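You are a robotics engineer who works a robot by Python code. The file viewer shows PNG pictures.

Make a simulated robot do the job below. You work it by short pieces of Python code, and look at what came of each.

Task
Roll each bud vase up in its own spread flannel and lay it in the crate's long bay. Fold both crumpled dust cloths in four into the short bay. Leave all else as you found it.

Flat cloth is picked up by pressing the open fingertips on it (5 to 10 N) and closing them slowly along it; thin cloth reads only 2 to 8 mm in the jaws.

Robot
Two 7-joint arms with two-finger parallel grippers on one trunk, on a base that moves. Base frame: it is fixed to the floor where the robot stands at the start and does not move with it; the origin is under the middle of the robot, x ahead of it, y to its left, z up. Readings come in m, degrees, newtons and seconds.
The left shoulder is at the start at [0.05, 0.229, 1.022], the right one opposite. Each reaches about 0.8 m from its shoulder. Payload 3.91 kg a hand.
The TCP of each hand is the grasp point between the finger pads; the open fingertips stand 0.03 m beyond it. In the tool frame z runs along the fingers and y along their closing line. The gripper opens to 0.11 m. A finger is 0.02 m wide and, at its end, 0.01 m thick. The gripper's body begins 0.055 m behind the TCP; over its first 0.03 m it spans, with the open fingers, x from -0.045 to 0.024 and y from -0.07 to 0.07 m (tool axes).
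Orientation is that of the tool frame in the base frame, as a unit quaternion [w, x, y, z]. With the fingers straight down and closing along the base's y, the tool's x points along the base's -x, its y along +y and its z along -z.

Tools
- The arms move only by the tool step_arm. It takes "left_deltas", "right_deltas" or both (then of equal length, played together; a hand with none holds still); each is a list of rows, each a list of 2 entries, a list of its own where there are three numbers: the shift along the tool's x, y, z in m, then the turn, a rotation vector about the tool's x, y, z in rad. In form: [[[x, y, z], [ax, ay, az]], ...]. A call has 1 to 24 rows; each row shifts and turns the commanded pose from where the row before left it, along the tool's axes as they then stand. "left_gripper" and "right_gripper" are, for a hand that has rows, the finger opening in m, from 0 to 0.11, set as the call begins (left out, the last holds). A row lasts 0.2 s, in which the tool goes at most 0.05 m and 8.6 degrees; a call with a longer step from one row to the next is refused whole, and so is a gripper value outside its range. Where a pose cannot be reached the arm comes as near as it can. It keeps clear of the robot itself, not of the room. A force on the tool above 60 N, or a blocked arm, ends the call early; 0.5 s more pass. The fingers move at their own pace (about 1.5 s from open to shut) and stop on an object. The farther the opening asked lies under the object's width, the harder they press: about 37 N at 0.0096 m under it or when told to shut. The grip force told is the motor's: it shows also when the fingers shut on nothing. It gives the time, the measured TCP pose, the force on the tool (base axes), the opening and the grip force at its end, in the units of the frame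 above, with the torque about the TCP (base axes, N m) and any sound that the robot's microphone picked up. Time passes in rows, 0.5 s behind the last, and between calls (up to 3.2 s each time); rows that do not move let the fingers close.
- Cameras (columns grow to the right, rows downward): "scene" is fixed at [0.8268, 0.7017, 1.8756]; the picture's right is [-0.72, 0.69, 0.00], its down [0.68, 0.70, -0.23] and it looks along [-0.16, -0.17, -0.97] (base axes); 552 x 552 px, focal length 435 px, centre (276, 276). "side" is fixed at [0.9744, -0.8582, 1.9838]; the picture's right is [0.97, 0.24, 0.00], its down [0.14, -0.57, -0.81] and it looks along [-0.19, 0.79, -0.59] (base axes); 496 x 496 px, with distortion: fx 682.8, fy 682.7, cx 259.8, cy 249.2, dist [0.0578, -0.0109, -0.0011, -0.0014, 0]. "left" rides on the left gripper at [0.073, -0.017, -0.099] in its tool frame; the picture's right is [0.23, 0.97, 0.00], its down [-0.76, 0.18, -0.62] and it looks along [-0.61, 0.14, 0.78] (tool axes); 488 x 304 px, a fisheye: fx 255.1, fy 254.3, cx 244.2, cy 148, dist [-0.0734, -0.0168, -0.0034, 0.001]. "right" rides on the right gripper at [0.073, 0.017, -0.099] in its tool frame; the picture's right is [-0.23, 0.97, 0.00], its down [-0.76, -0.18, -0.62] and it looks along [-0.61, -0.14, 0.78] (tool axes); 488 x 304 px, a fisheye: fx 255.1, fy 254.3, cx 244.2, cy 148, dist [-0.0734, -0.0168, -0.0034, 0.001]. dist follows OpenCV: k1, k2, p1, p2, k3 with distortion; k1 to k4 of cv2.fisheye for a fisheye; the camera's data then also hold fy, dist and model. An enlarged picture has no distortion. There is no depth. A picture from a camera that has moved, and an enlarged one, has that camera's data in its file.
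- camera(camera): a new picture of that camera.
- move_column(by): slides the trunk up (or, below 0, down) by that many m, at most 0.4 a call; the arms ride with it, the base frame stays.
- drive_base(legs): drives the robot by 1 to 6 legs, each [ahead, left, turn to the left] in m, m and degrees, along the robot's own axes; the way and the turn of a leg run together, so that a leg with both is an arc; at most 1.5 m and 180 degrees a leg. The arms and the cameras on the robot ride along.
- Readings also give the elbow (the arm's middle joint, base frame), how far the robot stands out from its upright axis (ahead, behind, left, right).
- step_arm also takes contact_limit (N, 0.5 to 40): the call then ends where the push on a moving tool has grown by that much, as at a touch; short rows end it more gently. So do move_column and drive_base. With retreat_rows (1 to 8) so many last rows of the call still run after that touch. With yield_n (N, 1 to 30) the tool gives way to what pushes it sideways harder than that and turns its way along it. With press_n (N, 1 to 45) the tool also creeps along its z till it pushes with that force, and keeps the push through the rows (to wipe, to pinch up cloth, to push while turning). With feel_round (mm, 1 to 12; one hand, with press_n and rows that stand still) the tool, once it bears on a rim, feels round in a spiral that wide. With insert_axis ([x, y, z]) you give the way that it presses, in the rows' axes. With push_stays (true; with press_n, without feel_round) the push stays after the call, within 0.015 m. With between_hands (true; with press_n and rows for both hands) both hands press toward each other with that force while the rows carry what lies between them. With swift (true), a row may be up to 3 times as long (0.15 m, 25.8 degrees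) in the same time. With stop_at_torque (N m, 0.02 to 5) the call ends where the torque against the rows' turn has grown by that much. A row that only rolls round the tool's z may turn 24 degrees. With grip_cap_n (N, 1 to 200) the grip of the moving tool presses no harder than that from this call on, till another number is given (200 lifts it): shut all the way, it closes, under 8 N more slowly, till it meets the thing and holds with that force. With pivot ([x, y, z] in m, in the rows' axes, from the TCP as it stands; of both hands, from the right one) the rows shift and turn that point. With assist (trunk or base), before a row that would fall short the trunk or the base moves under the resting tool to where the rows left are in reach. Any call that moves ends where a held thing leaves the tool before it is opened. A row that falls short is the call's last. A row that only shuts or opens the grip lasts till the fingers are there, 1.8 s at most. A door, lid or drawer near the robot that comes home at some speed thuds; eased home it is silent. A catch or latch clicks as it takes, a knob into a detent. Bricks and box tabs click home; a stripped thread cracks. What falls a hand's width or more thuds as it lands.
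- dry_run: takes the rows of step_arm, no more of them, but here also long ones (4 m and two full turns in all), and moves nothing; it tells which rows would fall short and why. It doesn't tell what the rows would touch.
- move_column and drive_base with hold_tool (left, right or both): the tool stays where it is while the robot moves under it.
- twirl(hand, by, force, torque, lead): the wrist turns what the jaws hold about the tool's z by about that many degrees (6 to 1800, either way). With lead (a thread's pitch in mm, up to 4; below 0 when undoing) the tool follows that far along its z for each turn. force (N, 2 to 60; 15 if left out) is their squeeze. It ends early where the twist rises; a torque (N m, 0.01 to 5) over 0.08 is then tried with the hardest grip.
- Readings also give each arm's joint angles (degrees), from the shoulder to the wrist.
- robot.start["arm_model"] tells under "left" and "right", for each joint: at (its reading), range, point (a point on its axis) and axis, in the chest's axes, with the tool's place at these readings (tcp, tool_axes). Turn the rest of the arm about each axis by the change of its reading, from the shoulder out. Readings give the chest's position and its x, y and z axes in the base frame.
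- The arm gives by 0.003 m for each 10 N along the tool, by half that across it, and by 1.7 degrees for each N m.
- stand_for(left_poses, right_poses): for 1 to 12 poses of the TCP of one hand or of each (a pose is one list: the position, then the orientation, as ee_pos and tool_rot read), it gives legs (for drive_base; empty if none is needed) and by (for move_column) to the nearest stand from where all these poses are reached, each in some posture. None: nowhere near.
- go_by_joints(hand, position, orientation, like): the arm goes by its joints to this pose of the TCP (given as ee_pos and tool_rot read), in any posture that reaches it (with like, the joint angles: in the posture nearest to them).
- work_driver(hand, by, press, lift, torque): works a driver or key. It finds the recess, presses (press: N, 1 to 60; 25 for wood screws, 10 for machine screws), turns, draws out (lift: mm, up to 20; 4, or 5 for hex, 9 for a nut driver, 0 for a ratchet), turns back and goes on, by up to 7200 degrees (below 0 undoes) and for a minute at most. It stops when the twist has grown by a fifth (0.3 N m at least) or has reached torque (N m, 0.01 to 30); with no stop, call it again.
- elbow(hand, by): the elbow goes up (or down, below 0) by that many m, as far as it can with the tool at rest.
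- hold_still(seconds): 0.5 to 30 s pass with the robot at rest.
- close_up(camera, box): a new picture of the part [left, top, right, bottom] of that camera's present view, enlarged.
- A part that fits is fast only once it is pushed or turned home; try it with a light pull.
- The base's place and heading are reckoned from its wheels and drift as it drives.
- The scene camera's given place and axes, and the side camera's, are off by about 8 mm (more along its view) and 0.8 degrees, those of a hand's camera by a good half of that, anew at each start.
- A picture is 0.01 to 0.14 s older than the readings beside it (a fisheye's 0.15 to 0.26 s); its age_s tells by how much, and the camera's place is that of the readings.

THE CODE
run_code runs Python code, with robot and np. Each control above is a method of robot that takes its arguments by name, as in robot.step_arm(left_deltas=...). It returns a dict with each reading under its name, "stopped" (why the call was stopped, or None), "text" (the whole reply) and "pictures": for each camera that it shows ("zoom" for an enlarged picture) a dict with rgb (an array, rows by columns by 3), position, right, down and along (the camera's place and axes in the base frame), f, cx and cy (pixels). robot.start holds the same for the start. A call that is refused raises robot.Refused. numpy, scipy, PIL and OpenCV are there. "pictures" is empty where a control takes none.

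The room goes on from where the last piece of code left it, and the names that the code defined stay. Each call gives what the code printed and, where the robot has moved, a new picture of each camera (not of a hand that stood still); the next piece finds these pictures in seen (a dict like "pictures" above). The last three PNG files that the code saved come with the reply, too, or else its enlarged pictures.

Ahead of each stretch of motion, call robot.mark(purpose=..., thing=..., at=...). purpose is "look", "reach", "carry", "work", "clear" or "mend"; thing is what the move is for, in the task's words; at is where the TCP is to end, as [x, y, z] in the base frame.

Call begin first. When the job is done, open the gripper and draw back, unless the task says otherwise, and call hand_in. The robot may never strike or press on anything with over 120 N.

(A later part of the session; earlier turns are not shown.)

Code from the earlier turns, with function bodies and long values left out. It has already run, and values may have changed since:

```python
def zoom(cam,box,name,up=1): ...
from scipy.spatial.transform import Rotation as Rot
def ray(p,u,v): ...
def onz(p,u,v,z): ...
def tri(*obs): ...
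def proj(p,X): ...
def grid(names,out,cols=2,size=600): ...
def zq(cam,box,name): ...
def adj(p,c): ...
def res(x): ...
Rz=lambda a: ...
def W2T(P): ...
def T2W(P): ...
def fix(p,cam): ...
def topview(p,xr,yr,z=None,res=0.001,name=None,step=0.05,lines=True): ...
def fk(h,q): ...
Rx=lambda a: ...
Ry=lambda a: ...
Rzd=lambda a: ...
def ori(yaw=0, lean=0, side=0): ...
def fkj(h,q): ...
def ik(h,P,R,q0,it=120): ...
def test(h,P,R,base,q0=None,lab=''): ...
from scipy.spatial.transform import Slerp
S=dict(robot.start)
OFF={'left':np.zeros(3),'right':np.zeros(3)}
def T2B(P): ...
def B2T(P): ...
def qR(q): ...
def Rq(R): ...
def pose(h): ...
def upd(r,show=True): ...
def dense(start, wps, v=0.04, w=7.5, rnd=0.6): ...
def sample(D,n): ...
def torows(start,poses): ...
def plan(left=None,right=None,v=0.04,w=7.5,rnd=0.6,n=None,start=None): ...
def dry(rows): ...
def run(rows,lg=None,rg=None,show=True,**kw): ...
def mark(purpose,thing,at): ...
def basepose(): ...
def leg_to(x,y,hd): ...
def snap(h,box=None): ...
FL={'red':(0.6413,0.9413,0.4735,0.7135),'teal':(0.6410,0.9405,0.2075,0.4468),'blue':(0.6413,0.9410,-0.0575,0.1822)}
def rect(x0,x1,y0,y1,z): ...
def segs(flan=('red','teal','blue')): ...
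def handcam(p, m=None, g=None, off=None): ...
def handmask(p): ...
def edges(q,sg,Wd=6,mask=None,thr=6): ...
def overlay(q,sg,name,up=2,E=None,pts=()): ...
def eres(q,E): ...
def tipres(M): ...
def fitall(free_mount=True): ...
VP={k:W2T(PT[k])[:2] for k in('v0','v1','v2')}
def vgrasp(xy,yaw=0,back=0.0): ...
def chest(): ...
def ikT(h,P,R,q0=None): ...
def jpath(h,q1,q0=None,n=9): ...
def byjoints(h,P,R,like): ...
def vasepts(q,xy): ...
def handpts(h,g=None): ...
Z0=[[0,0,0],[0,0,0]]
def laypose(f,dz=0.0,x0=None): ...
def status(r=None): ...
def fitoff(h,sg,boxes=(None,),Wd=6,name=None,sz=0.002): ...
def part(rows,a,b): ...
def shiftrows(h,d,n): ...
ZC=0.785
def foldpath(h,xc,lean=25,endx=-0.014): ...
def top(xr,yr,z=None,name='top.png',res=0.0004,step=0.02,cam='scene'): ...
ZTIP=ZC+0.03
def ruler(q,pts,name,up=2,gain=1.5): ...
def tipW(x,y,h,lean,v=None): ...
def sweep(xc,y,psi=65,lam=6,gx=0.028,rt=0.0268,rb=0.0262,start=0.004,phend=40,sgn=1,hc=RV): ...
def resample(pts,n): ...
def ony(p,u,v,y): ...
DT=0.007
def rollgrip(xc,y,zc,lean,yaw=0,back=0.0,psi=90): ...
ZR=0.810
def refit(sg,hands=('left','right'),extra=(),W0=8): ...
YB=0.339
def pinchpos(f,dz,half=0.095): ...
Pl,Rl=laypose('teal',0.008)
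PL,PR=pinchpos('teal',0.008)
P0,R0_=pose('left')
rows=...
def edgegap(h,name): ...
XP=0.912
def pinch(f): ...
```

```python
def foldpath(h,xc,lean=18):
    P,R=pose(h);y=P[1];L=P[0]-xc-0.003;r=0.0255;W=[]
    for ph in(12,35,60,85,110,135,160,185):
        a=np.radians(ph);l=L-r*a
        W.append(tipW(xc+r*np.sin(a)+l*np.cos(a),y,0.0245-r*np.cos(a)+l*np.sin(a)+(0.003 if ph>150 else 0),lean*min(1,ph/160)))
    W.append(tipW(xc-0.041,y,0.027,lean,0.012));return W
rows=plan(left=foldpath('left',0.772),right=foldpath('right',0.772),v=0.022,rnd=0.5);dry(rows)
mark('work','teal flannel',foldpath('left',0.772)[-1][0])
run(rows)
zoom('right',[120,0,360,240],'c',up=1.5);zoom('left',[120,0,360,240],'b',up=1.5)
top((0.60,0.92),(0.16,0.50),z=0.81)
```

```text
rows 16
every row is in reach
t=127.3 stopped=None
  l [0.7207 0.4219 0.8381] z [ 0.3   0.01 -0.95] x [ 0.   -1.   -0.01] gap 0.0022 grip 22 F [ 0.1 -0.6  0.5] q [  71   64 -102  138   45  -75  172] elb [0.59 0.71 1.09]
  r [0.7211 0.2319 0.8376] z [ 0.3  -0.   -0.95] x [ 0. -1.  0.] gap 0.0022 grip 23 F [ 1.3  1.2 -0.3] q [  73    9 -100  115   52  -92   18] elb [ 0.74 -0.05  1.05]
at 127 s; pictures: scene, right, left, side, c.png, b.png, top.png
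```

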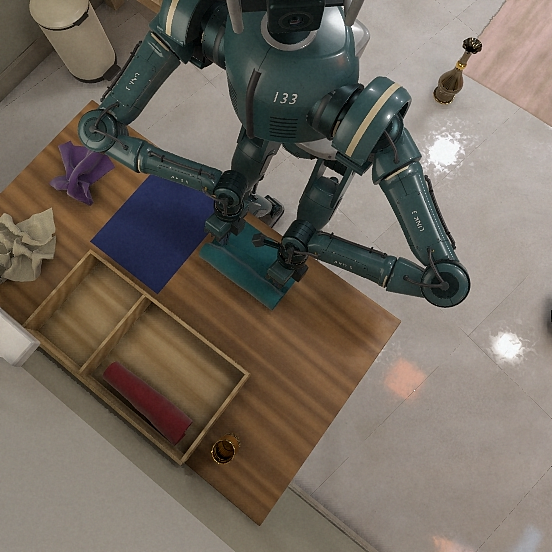

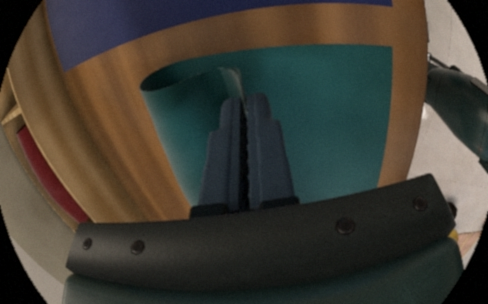

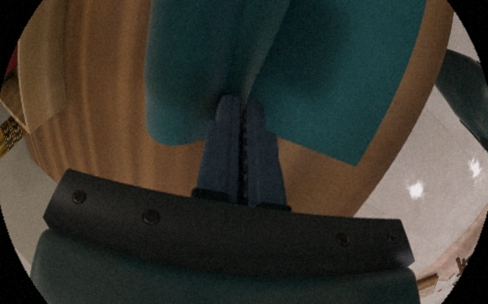

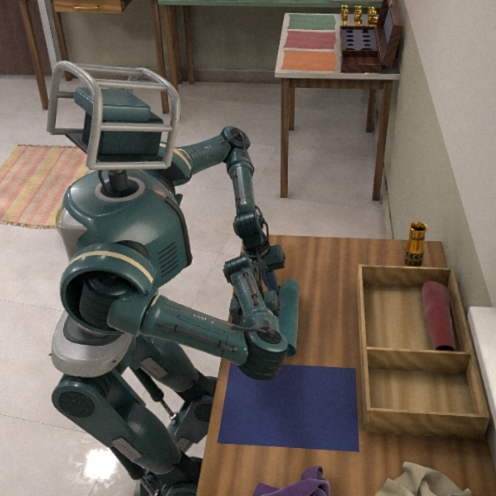

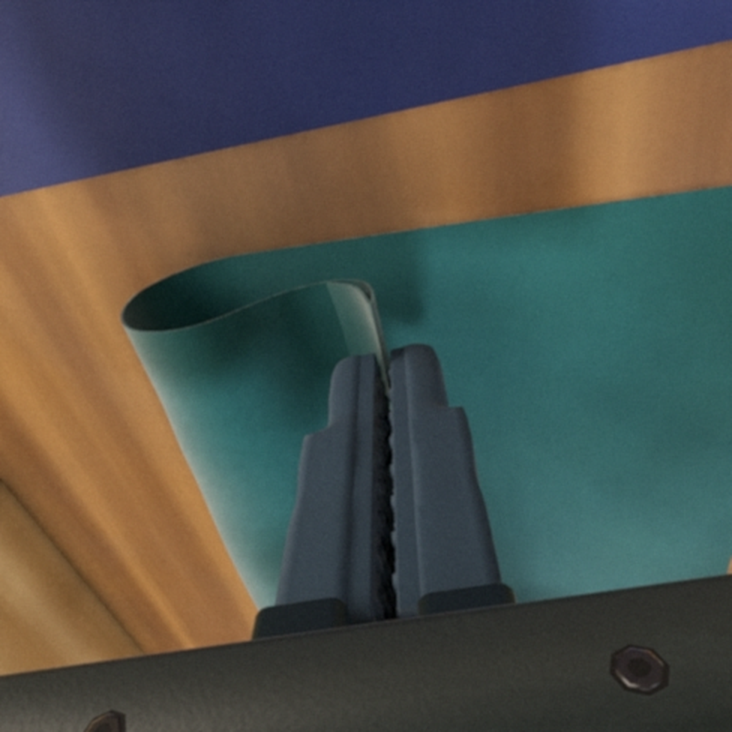

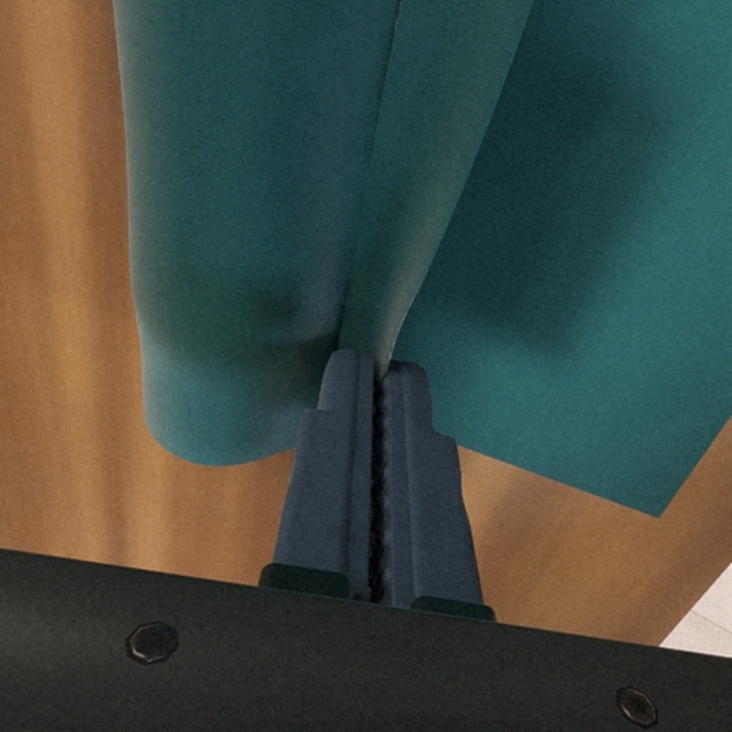

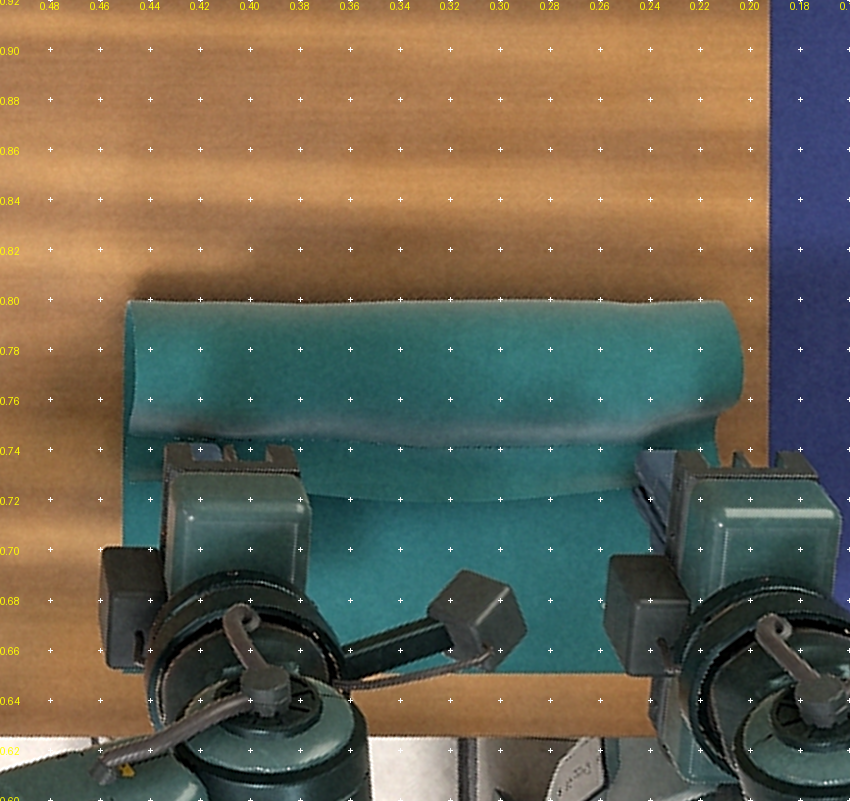

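```python
W={}
for h,ps_ in(('left',80),('right',90)):
    P,R=pose(h);W[h]=[(P+[-0.008,0,0.02],R,0.012),(P+[-0.002,0,0.048],ori(ps_,10),0.025)]
rows=plan(**W,rnd=0.4);rows={h:[Z0]+x for h,x in rows.items()};dry(rows)
mark('clear','teal flannel',W['left'][-1][0])
run(rows,lg=0.016,rg=0.016)
zoom('right',[120,0,360,240],'c',up=1.5);zoom('left',[120,0,360,240],'b',up=1.5)
top((0.60,0.92),(0.16,0.50),z=0.81)
```

```text
rows 6
every row is in reach
t=129.4 stopped=None
  l [0.7182 0.4223 0.8869] z [ 0.17 -0.   -0.98] x [-0.17 -0.98 -0.03] gap 0.0160 grip 0 F [-0.1 -0.6  0.4] q [ 80  65 -96 138  65 -80 156] elb [0.59 0.71 1.12]
  r [0.7192 0.2314 0.8859] z [ 0.17 -0.   -0.99] x [-0. -1.  0.] gap 0.0160 grip 0 F [ 1.4  1.  -0.4] q [ 76  10 -92 116  66 -95  14] elb [ 0.74 -0.06  1.07]
at 129 s; pictures: scene, right, left, side, c.png, b.png, top.png
```

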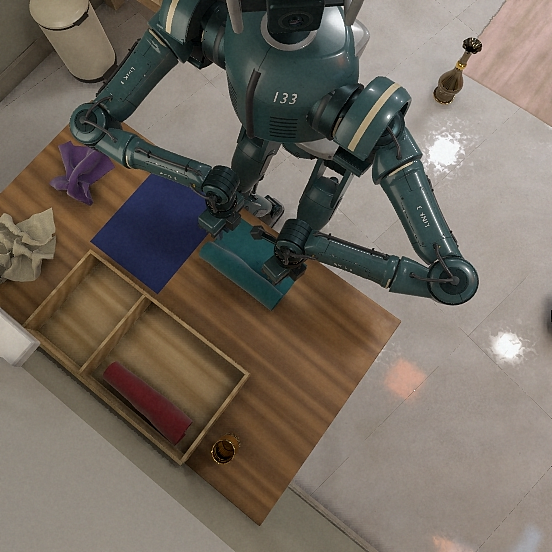

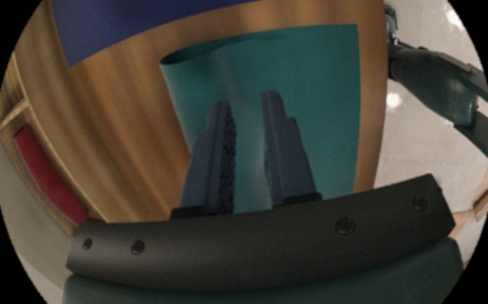

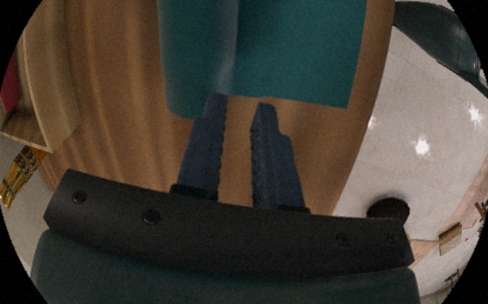

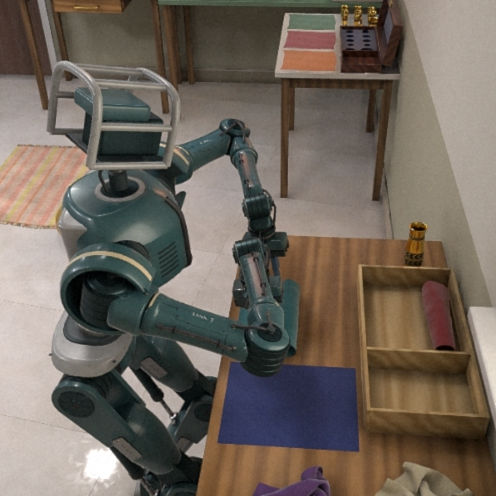

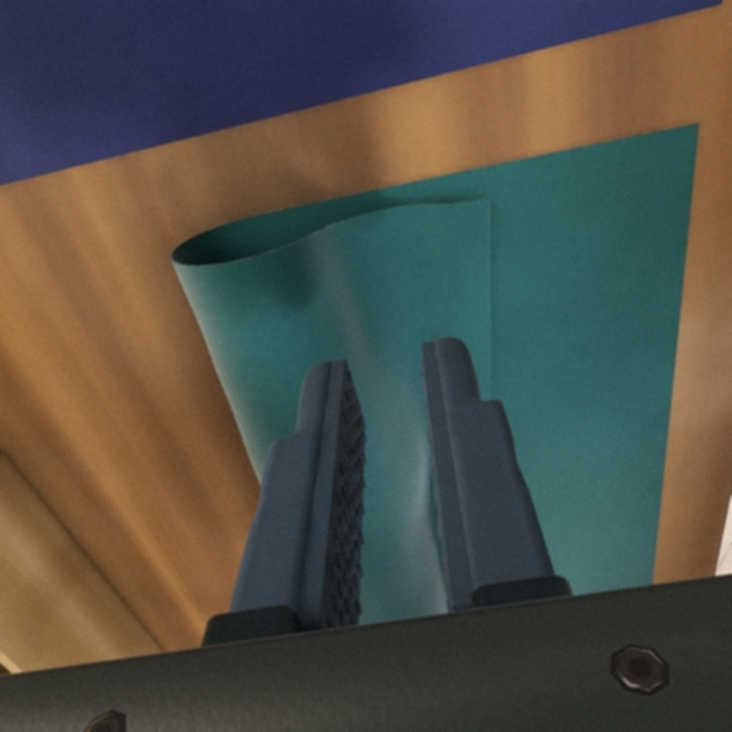

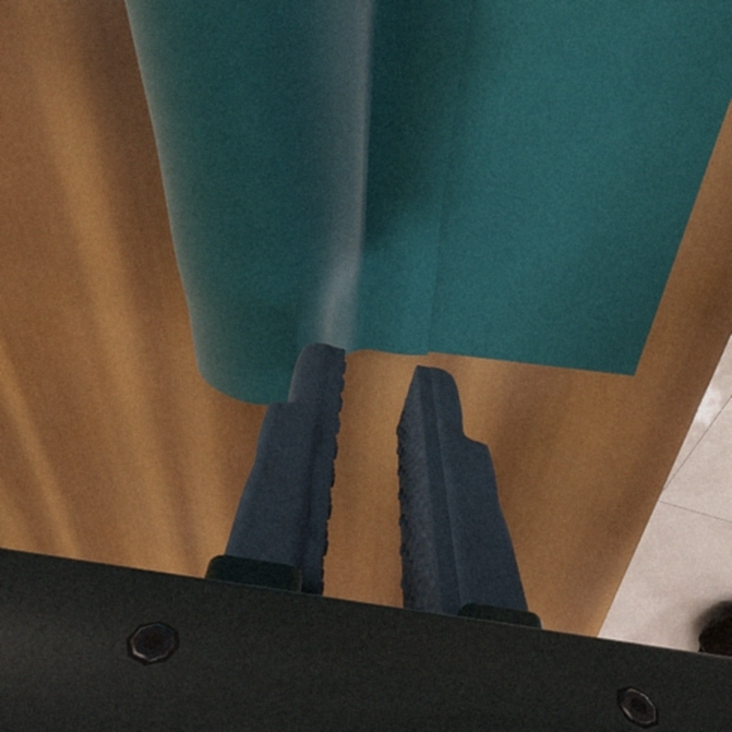

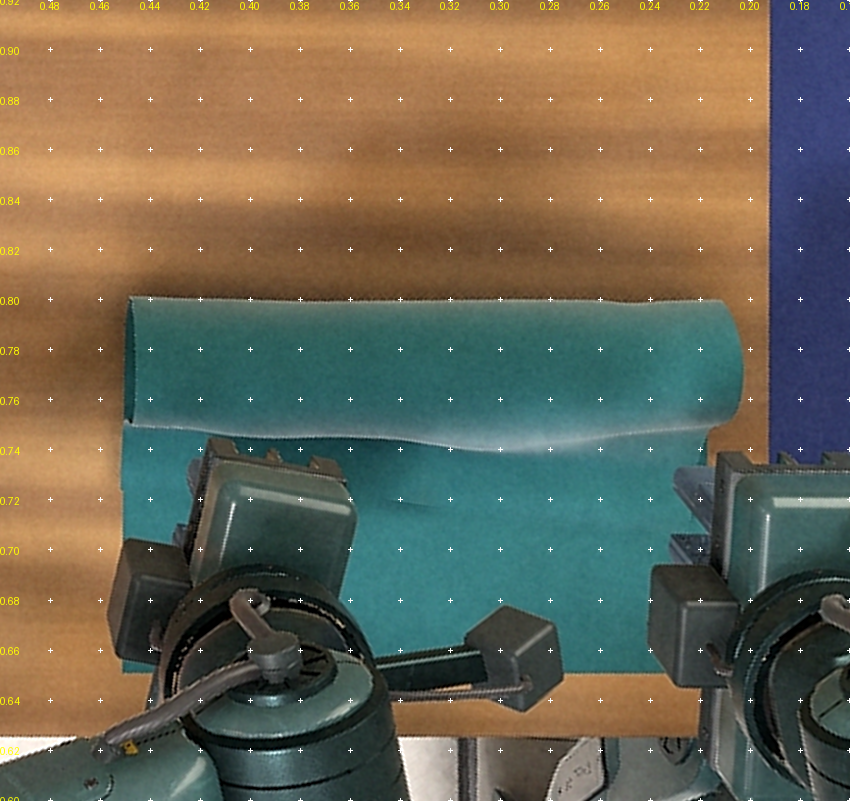

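```python
SW,Rs,gs,rot=sweep(0.7725,0.309,psi=52,gx=0.029,rt=0.0256,rb=0.025,hc=0.0242,start=0.003,phend=34);SWr=resample(SW,24);print(gs,rot,SWr[0],SWr[-1])
P0=SWr[0,:3]
rows=plan(left=[(P0+[-0.025,0.025,0.028],Rs),(P0+[0,0,0.002],Rs,0.014)],right=[([0.75,0.02,0.92],ori(90,8))],v=0.035)
srows=torows((SWr[0,:3],Rs),[(p[:3],Rs) for p in SWr[1:]])
dry(rows);dry({'left':rows['left']+srows,'right':rows['right']+[Z0]*24})
```

```text
0.05242724076723913 180.67572975206866 [0.7982 0.309  0.8678 0.7725] [0.6417 0.309  0.8566 0.6937]
rows 9
every row is in reach
rows 33
every row is in reach
at 129 s; pictures: scene, side
```

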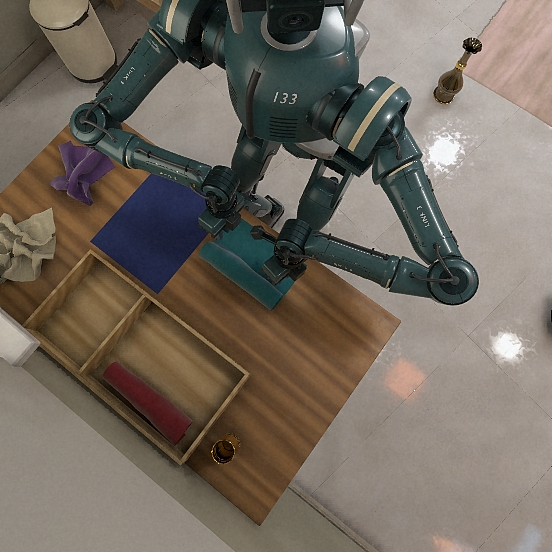

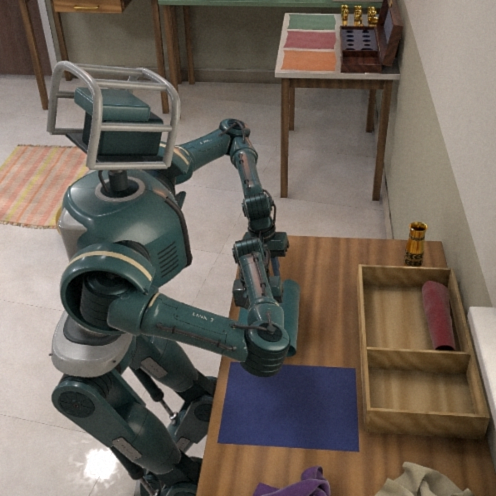

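```python
SWr=resample(SW,21);srows=torows((SWr[0,:3],Rs),[(p[:3],Rs) for p in SWr[1:]])
mark('reach','teal flannel',P0)
run(rows,lg=float(gs))
mark('work','teal flannel',SWr[-1,:3])
run({'left':shiftrows('left',[0,0,-0.004],1)+[Z0]*2+srows},press_n=4)
zoom('left',[100,0,340,240],'b',up=1.5)
top((0.58,0.90),(0.16,0.50),z=0.81)
```

```text
t=131.5 stopped=None
  l [0.799  0.3089 0.8688] z [ 0.11 -0.   -0.99] x [-0.61 -0.79 -0.07] gap 0.0522 grip 0 F [-0.5 -1.   0.7] q [ 81  36 -97 113  73 -81 132] elb [0.7 0.6 1.1]
  r [0.7493 0.0207 0.9195] z [ 0.14  0.   -0.99] x [ 0. -1. -0.] gap 0.0160 grip 0 F [ 1.5  0.9 -0.2] q [ 80  55 -87 133  74 -88 -13] elb [ 0.63 -0.26  1.11]
t=136.7 stopped=None
  l [0.6434 0.3086 0.8473] z [ 0.11  0.   -0.99] x [-0.61 -0.79 -0.07] gap 0.0522 grip 0 F [-0.4 -1.1  0.8] q [  72   36 -102  140   57  -89  158] elb [0.69 0.6  1.06]
  r [0.7497 0.0199 0.9193] z [ 0.14  0.   -0.99] x [ 0. -1. -0.] gap 0.0160 grip 0 F [ 1.5  0.6 -0.3] q [ 80  55 -87 132  74 -88 -13] elb [ 0.63 -0.26  1.11]
at 137 s; pictures: scene, right, left, side, b.png, top.png
```

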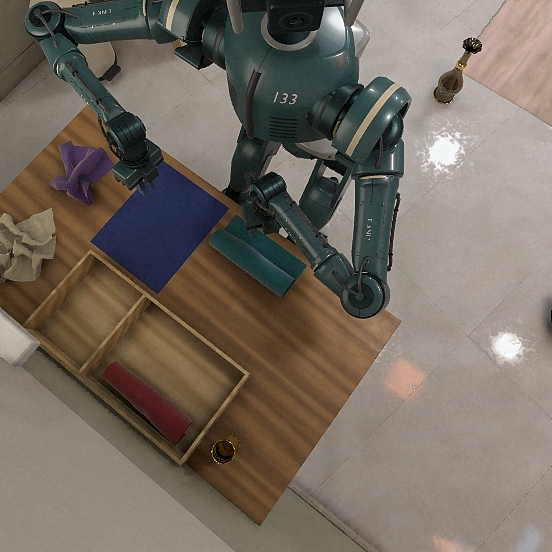

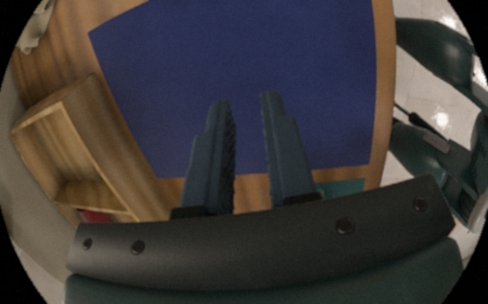

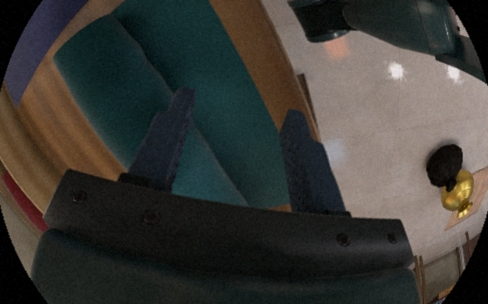

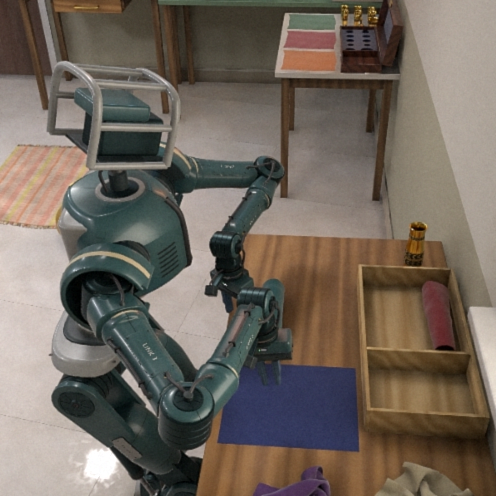

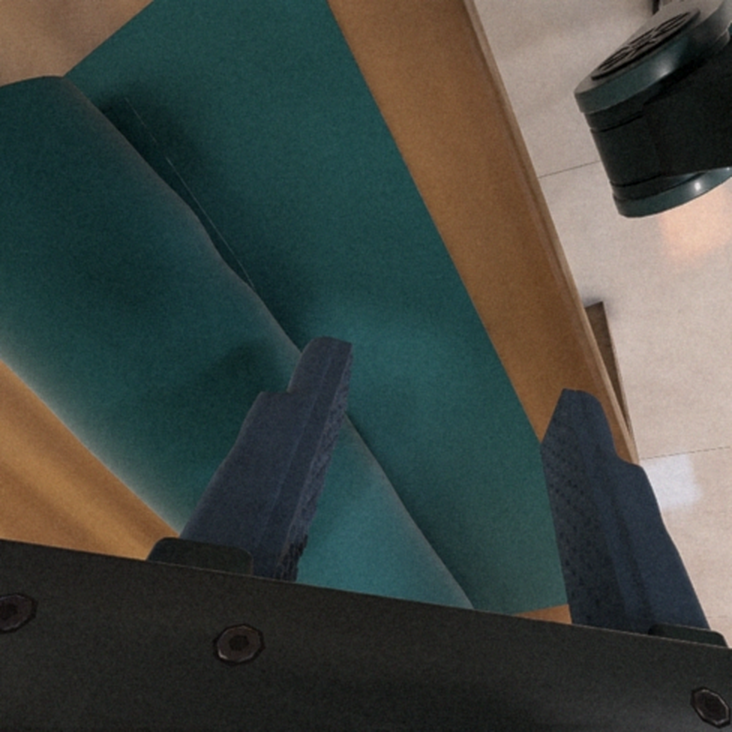

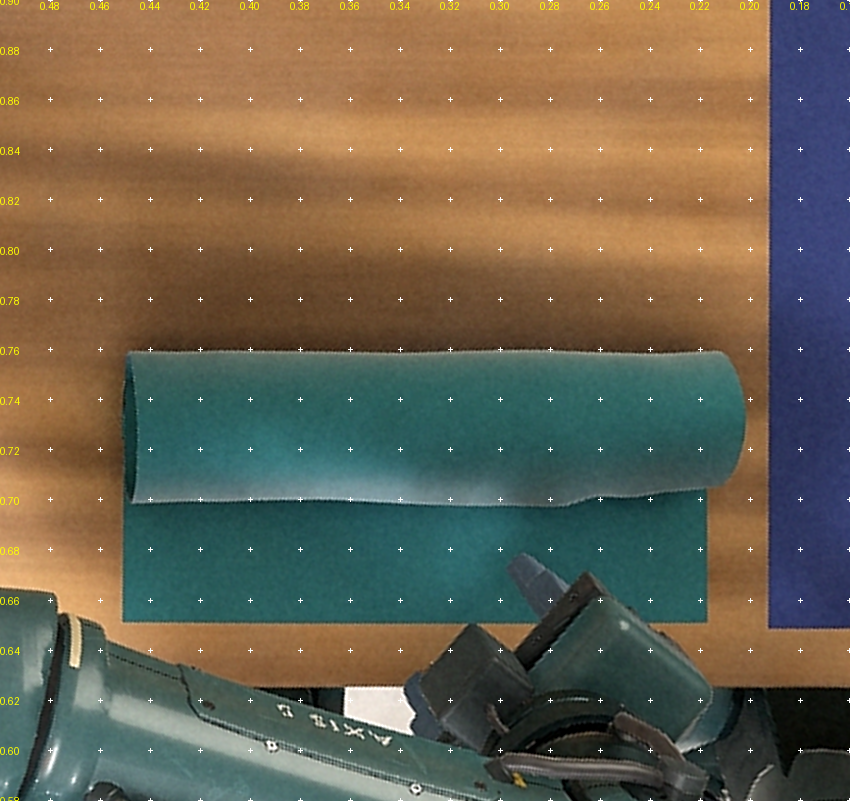

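```python
SW,Rs,gs,rot=sweep(0.7315,0.309,psi=65,gx=0.028,rt=0.0256,rb=0.025,hc=0.0242,start=0.004,phend=22);SWr=resample(SW,22);print(rot,SWr[0],SWr[19])
P,R=pose('left');P0=SWr[0,:3]
rows=plan(left=[(P+[0.012,0,0.028],R),(P+[0.05,0,0.038],Rs),(P0+[-0.008,0,0.014],Rs),(P0+[0,0,0.001],Rs,0.012)],v=0.028,rnd=0.4)
srows=torows((SWr[0,:3],Rs),[(p[:3],Rs) for p in SWr[1:]])
dry({'left':rows['left']+srows[:19]})
mark('work','teal flannel',SWr[19,:3])
run(rows,lg=float(gs),show=False)
run({'left':shiftrows('left',[0,0,-0.002],1)+[Z0]*3},press_n=5)
```

```text
151.75651079491118 [0.7531 0.309  0.8674 0.7315] [0.6392 0.309  0.8614 0.6743]
rows 27
every row is in reach
t=139.8 stopped=None
  l [0.7531 0.3097 0.8666] z [ 0.1  -0.   -0.99] x [-0.42 -0.91 -0.04] gap 0.0400 grip 0 F [-0.3 -0.6  3.5] q [ 76  38 -93 122  69 -85 151] elb [0.69 0.61 1.08]
  r [0.7495 0.0198 0.9191] z [ 0.14  0.   -0.99] x [ 0. -1. -0.] gap 0.0160 grip 0 F [ 1.6  0.9 -0.2] q [ 80  55 -87 132  74 -88 -13] elb [ 0.63 -0.26  1.11]
at 140 s; pictures: scene, left, side
```

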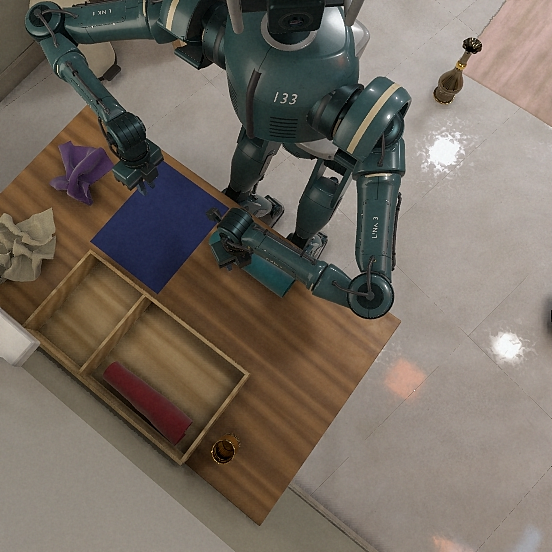

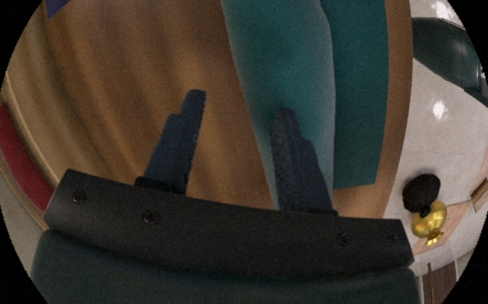

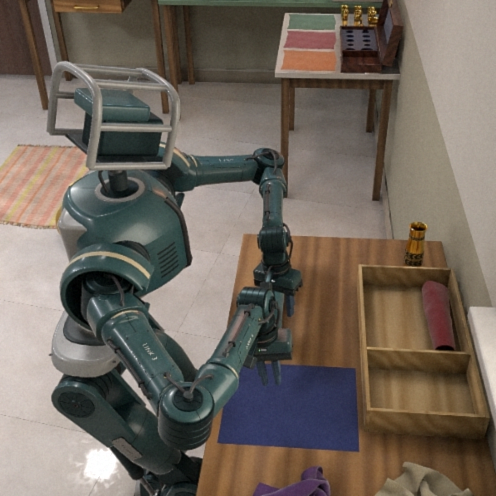

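```python
run({'left':srows[:19]},press_n=5)
zoom('left',[100,0,340,240],'b',up=1.5)
top((0.58,0.90),(0.16,0.50),z=0.81)
```

```text
t=144.1 stopped=None
  l [0.6393 0.309  0.8576] z [ 0.11 -0.01 -0.99] x [-0.42 -0.91 -0.04] gap 0.0403 grip 0 F [-0.3 -0.8  4.9] q [ 69  37 -98 142  58 -92 171] elb [0.68 0.61 1.05]
  r [0.7495 0.0199 0.9193] z [ 0.14  0.   -0.99] x [ 0. -1. -0.] gap 0.0160 grip 0 F [ 1.4  0.6 -0.3] q [ 80  55 -87 132  74 -88 -13] elb [ 0.63 -0.26  1.11]
at 144 s; pictures: scene, left, side, b.png, top.png
```

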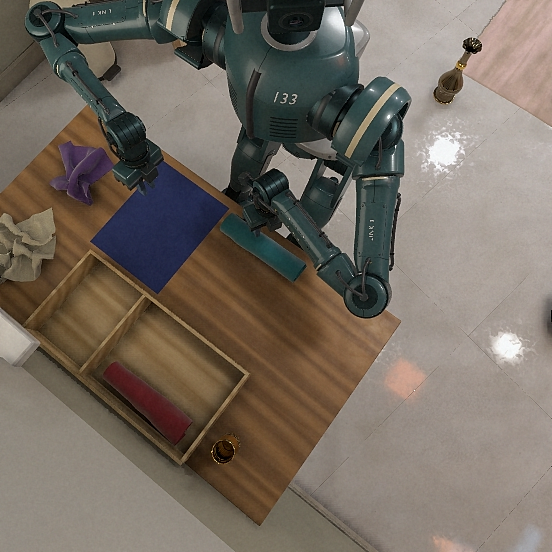

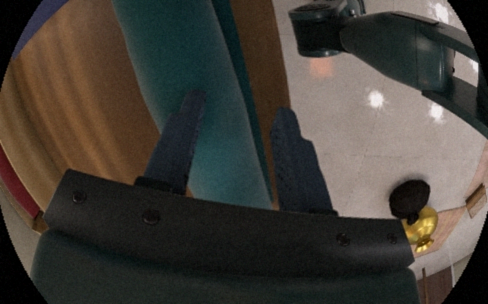

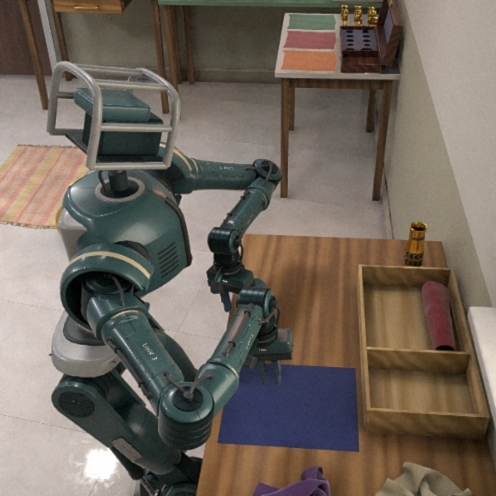

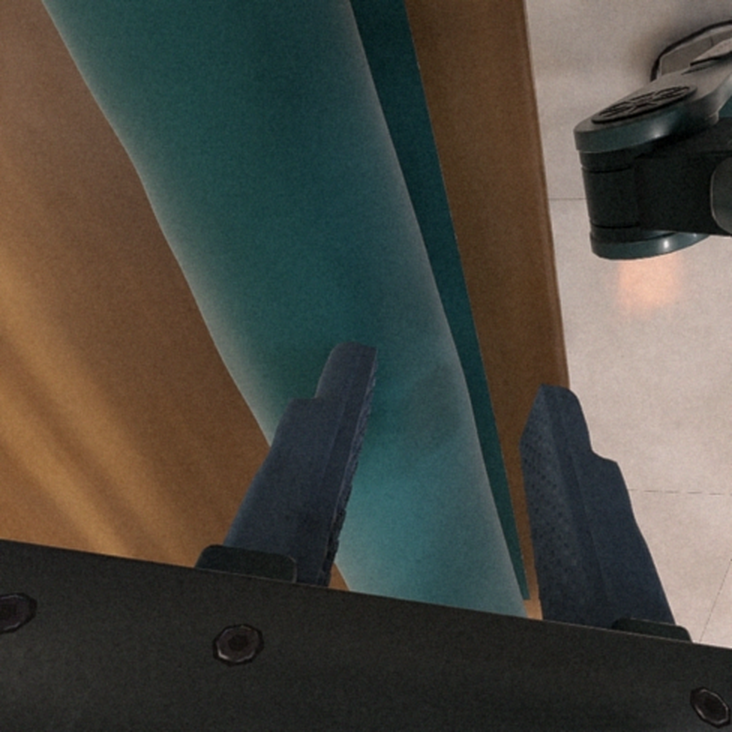

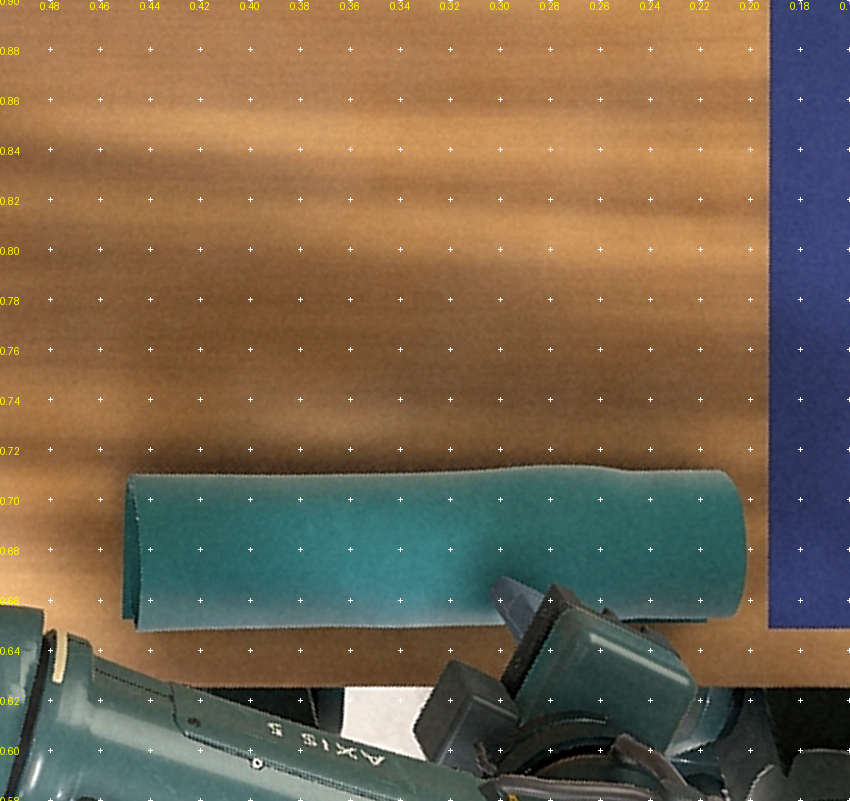

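```python
P,R=pose('left')
Pg,Rg=rollgrip(0.682,0.322,ZR,-16,0);Pp,_=rollgrip(0.682,0.322,ZR,-16,0,0.042)
rows=plan(left=[(P+[0.004,0,0.026],R,0.02),(Pp+[-0.01,0,0.008],Rg),(Pp,Rg),(Pg,Rg,0.014)],v=0.025,rnd=0.5);dry(rows)
XS=1.086
W2=[rollgrip(0.69,0.322,0.82,-8)+(0.015,),rollgrip(0.76,0.325,0.875,8),rollgrip(0.92,0.335,0.925,24),rollgrip(1.0,YB,0.905,24),rollgrip(1.04,YB,0.845,24),rollgrip(1.06,YB,0.829,24)+(0.02,),rollgrip(XS,YB,0.824,24)+(0.015,)]
rows2=plan(left=W2,v=0.038,start={'left':(Pg,Rg)});dry({'left':rows['left']+rows2['left']})
```

```text
rows 11
every row is in reach
rows 28
every row is in reach
at 144 s; pictures: scene, side
```

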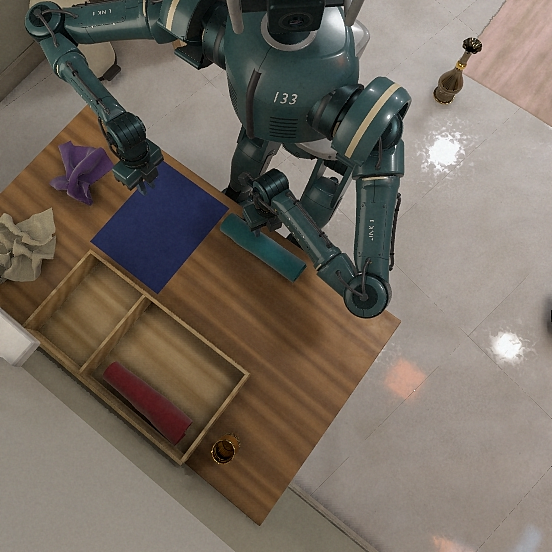

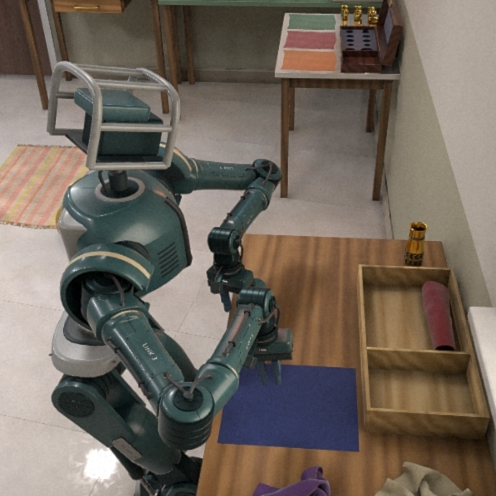

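```python
mark('reach','rolled bud vase',Pg)
run(part(rows,0,2),show=False);run(part(rows,2,None),lg=0.074)
zoom('left',[130,10,350,230],'b',up=1.5)
```

```text
t=147.2 stopped=None
  l [0.6879 0.3226 0.8308] z [-0.28  0.   -0.96] x [ 0. -1. -0.] gap 0.0742 grip 0 F [ 0.9 -0.8  0.4] q [ 66  39 -90 119  83 -89 170] elb [0.67 0.62 1.04]
  r [0.7497 0.0199 0.9193] z [ 0.14  0.   -0.99] x [ 0. -1. -0.] gap 0.0160 grip 0 F [1.5 0.6 0.1] q [ 80  55 -87 132  74 -88 -13] elb [ 0.63 -0.26  1.11]
at 147 s; pictures: scene, left, side, b.png
```

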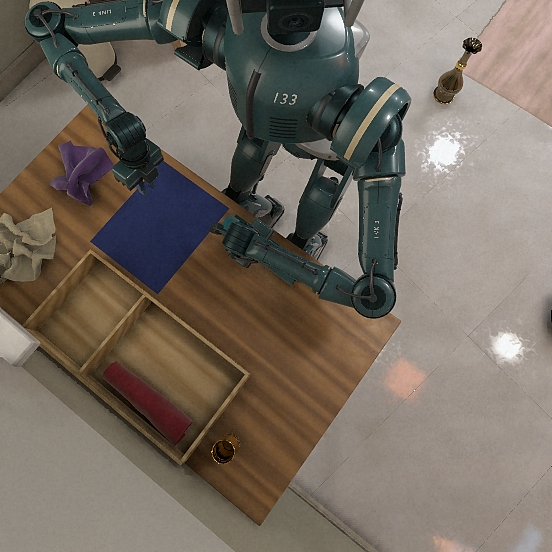

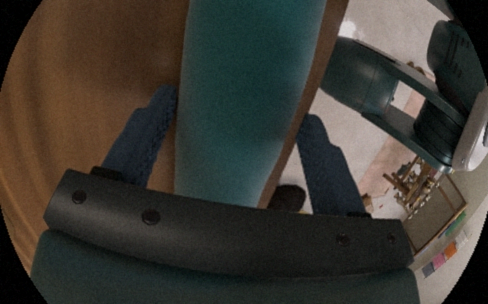

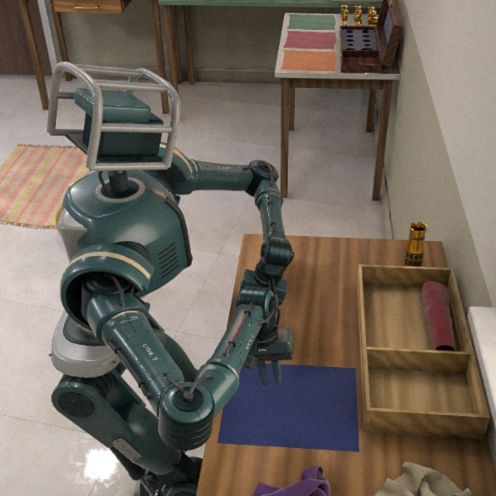

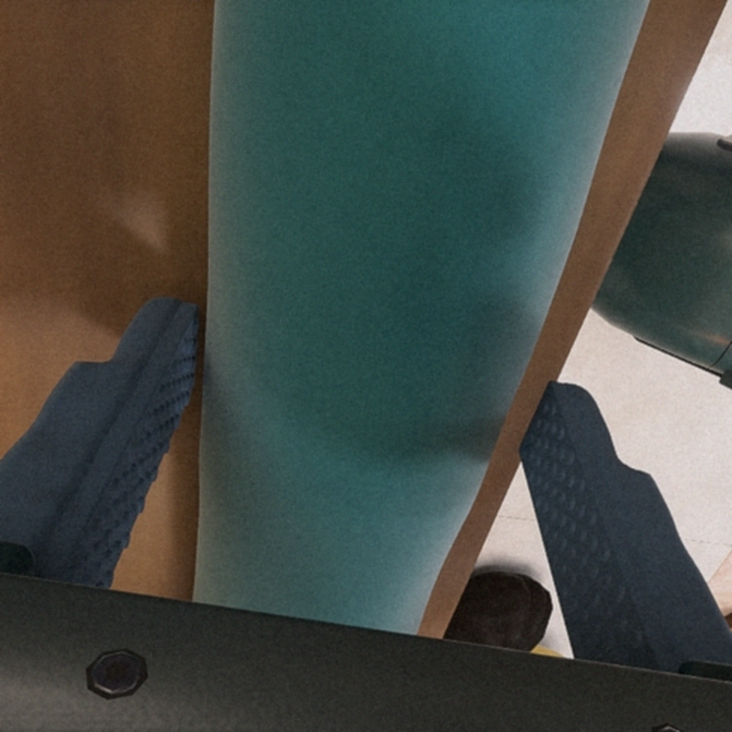

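```python
r=upd(robot.step_arm(left_deltas=[Z0],left_gripper=0.0,grip_cap_n=24))
if 0.045<S['left_finger_gap']<0.062:
    mark('carry','rolled bud vase',W2[-1][0])
    rows2=plan(left=W2,v=0.038);run(rows2)
    zoom('side',[340,250,470,380],'a',up=2)
    top((0.94,1.24),(0.16,0.52),z=0.82,res=0.0004)
```

```text
t=148.6 stopped=None
  l [0.6879 0.3226 0.8308] z [-0.28  0.   -0.96] x [ 0. -1. -0.] gap 0.0528 grip 22 F [ 0.9 -0.8  0.4] q [ 66  39 -90 119  83 -89 170] elb [0.67 0.62 1.04]
  r [0.7497 0.0199 0.9192] z [ 0.14  0.   -0.99] x [ 0. -1. -0.] gap 0.0160 grip 0 F [1.5 0.6 0. ] q [ 80  55 -87 132  74 -88 -13] elb [ 0.63 -0.26  1.11]
t=152.3 stopped=None
  l [1.0773 0.3393 0.8447] z [ 0.4  -0.   -0.91] x [ 0. -1.  0.] gap 0.0515 grip 22 F [-0.3 -0.4 -1.8] q [ 72  12 -76  45  57 -64 125] elb [0.74 0.48 1.06]
  r [0.7498 0.02   0.9191] z [ 0.14  0.   -0.99] x [ 0. -1. -0.] gap 0.0160 grip 0 F [ 1.5  0.8 -0.2] q [ 80  55 -87 132  74 -88 -13] elb [ 0.63 -0.26  1.11]
at 152 s; pictures: scene, left, side, a.png, top.png
```

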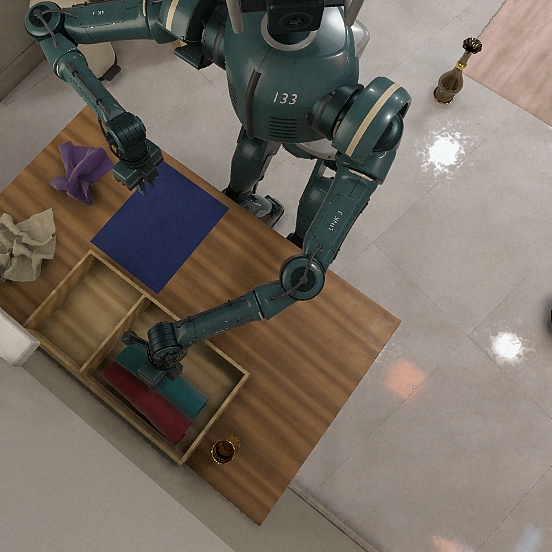

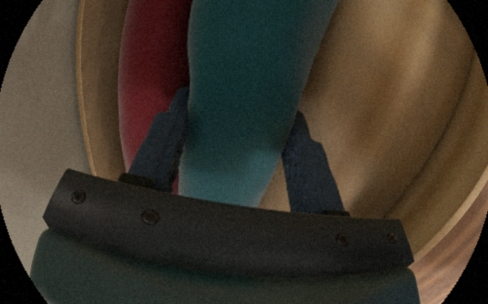

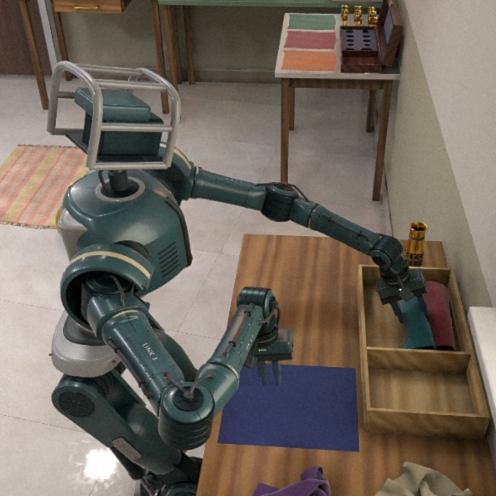

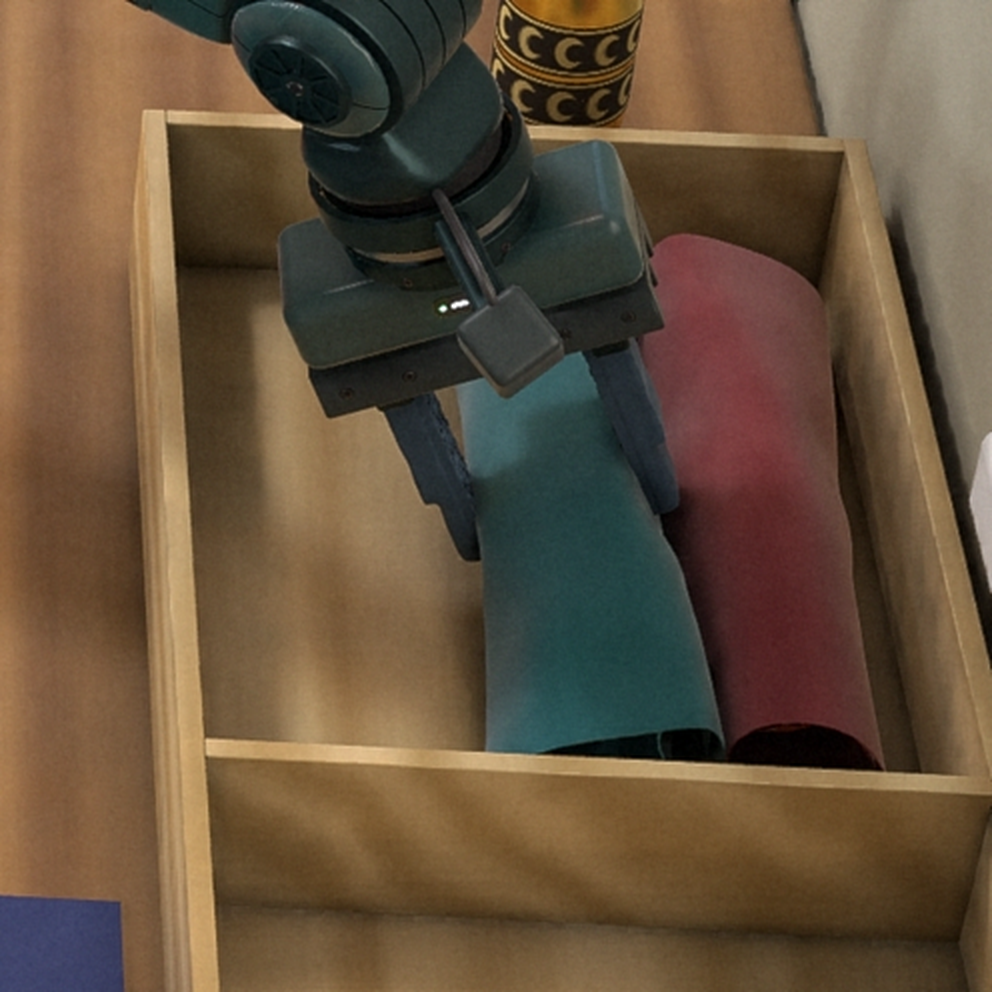

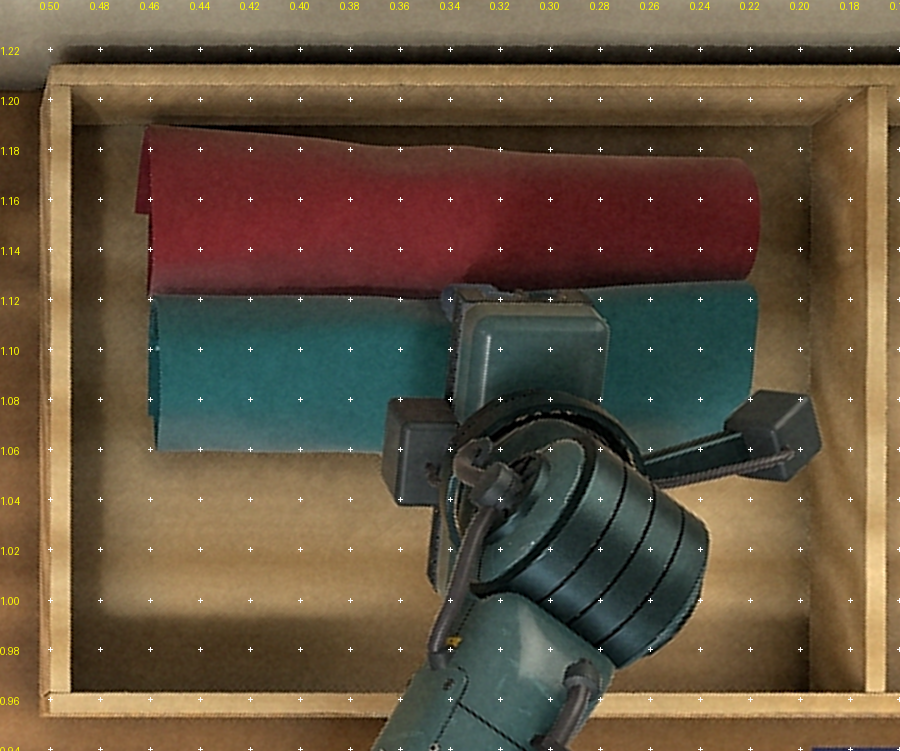

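```python
run(plan(left=[rollgrip(XS,YB,0.811,24)],v=0.004,rnd=0),contact_limit=3)
P,R=pose('left');print('roll centre',P+(0.03-DT)*R[:,2])
assert S['stopped']
mark('clear','rolled bud vase',P+[-0.03,0,0.08])
r=upd(robot.step_arm(left_deltas=[Z0],left_gripper=0.06))
Pg,Rg=vgrasp(VP['v2'],-6);Pp,_=vgrasp(VP['v2'],-6,0.085)
Rm=Slerp([0,1],Rot.from_matrix([R,Rg]))
rows=plan(left=[(P-0.045*R[:,2],R,0.02),([1.03,0.38,0.93],Rm(0.2).as_matrix()),([1.0,0.545,0.94],Rm(0.88).as_matrix()),(Pp,Rg,0.025)],w=8);dry(rows)
mark('reach','bud vase',Pg)
run(part(rows,0,4),show=False);run(part(rows,4,None),lg=0.074)
p=snap('left',[110,0,330,220]);q=handcam(p)
overlay(q,[],'ov.png',pts=vasepts(q,VP['v2']))
top((0.94,1.24),(0.16,0.68),z=0.816,res=0.0005)
```

```text
t=153.5 stopped=stopped in row 3 (left hand): the force on the tool changed by as much as was asked; the commanded pose now lies on the row's line, as far along as the tool got
  l [1.0773 0.3394 0.8424] z [ 0.4  -0.   -0.91] x [ 0. -1.  0.] gap 0.0515 grip 22 F [-0.1 -0.1 -1.4] q [ 72  12 -76  44  57 -64 125] elb [0.74 0.48 1.05]
  r [0.7496 0.0198 0.9191] z [ 0.14  0.   -0.99] x [ 0. -1. -0.] gap 0.0160 grip 0 F [ 1.5  0.7 -0.1] q [ 80  55 -87 132  74 -88 -13] elb [ 0.63 -0.26  1.11]
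  > stopped in row 3 (left hand): the force on the tool changed by as much as was asked; the commanded pose now lies on the row's line, as far along as the tool got
roll centre [1.0866 0.3393 0.8213]
t=154.1 stopped=None
  l [1.0776 0.3393 0.8423] z [ 0.4  -0.   -0.91] x [ 0. -1.  0.] gap 0.0605 grip 0 F [-0.2  0.2 -0.2] q [ 72  12 -76  44  57 -64 125] elb [0.74 0.48 1.05]
  r [0.7497 0.0199 0.9192] z [ 0.14  0.   -0.99] x [ 0. -1. -0.] gap 0.0160 grip 0 F [1.5 0.6 0.1] q [ 80  55 -87 132  74 -88 -13] elb [ 0.63 -0.26  1.11]
rows 18
every row is in reach
t=158.7 stopped=None
  l [1.026  0.5685 0.9034] z [ 0.86 -0.09 -0.5 ] x [-0.5   0.06 -0.87] gap 0.0742 grip 0 F [-2.3 -2.4  2. ] q [ 74  62 -95  87  27 -22  65] elb [0.6 0.7 1.1]
  r [0.7496 0.0199 0.9192] z [ 0.14  0.   -0.99] x [ 0. -1. -0.] gap 0.0160 grip 0 F [ 1.5  0.8 -0.2] q [ 80  55 -87 132  74 -88 -13] elb [ 0.63 -0.26  1.11]
at 159 s; pictures: scene, left, side, ov.png, top.png
```

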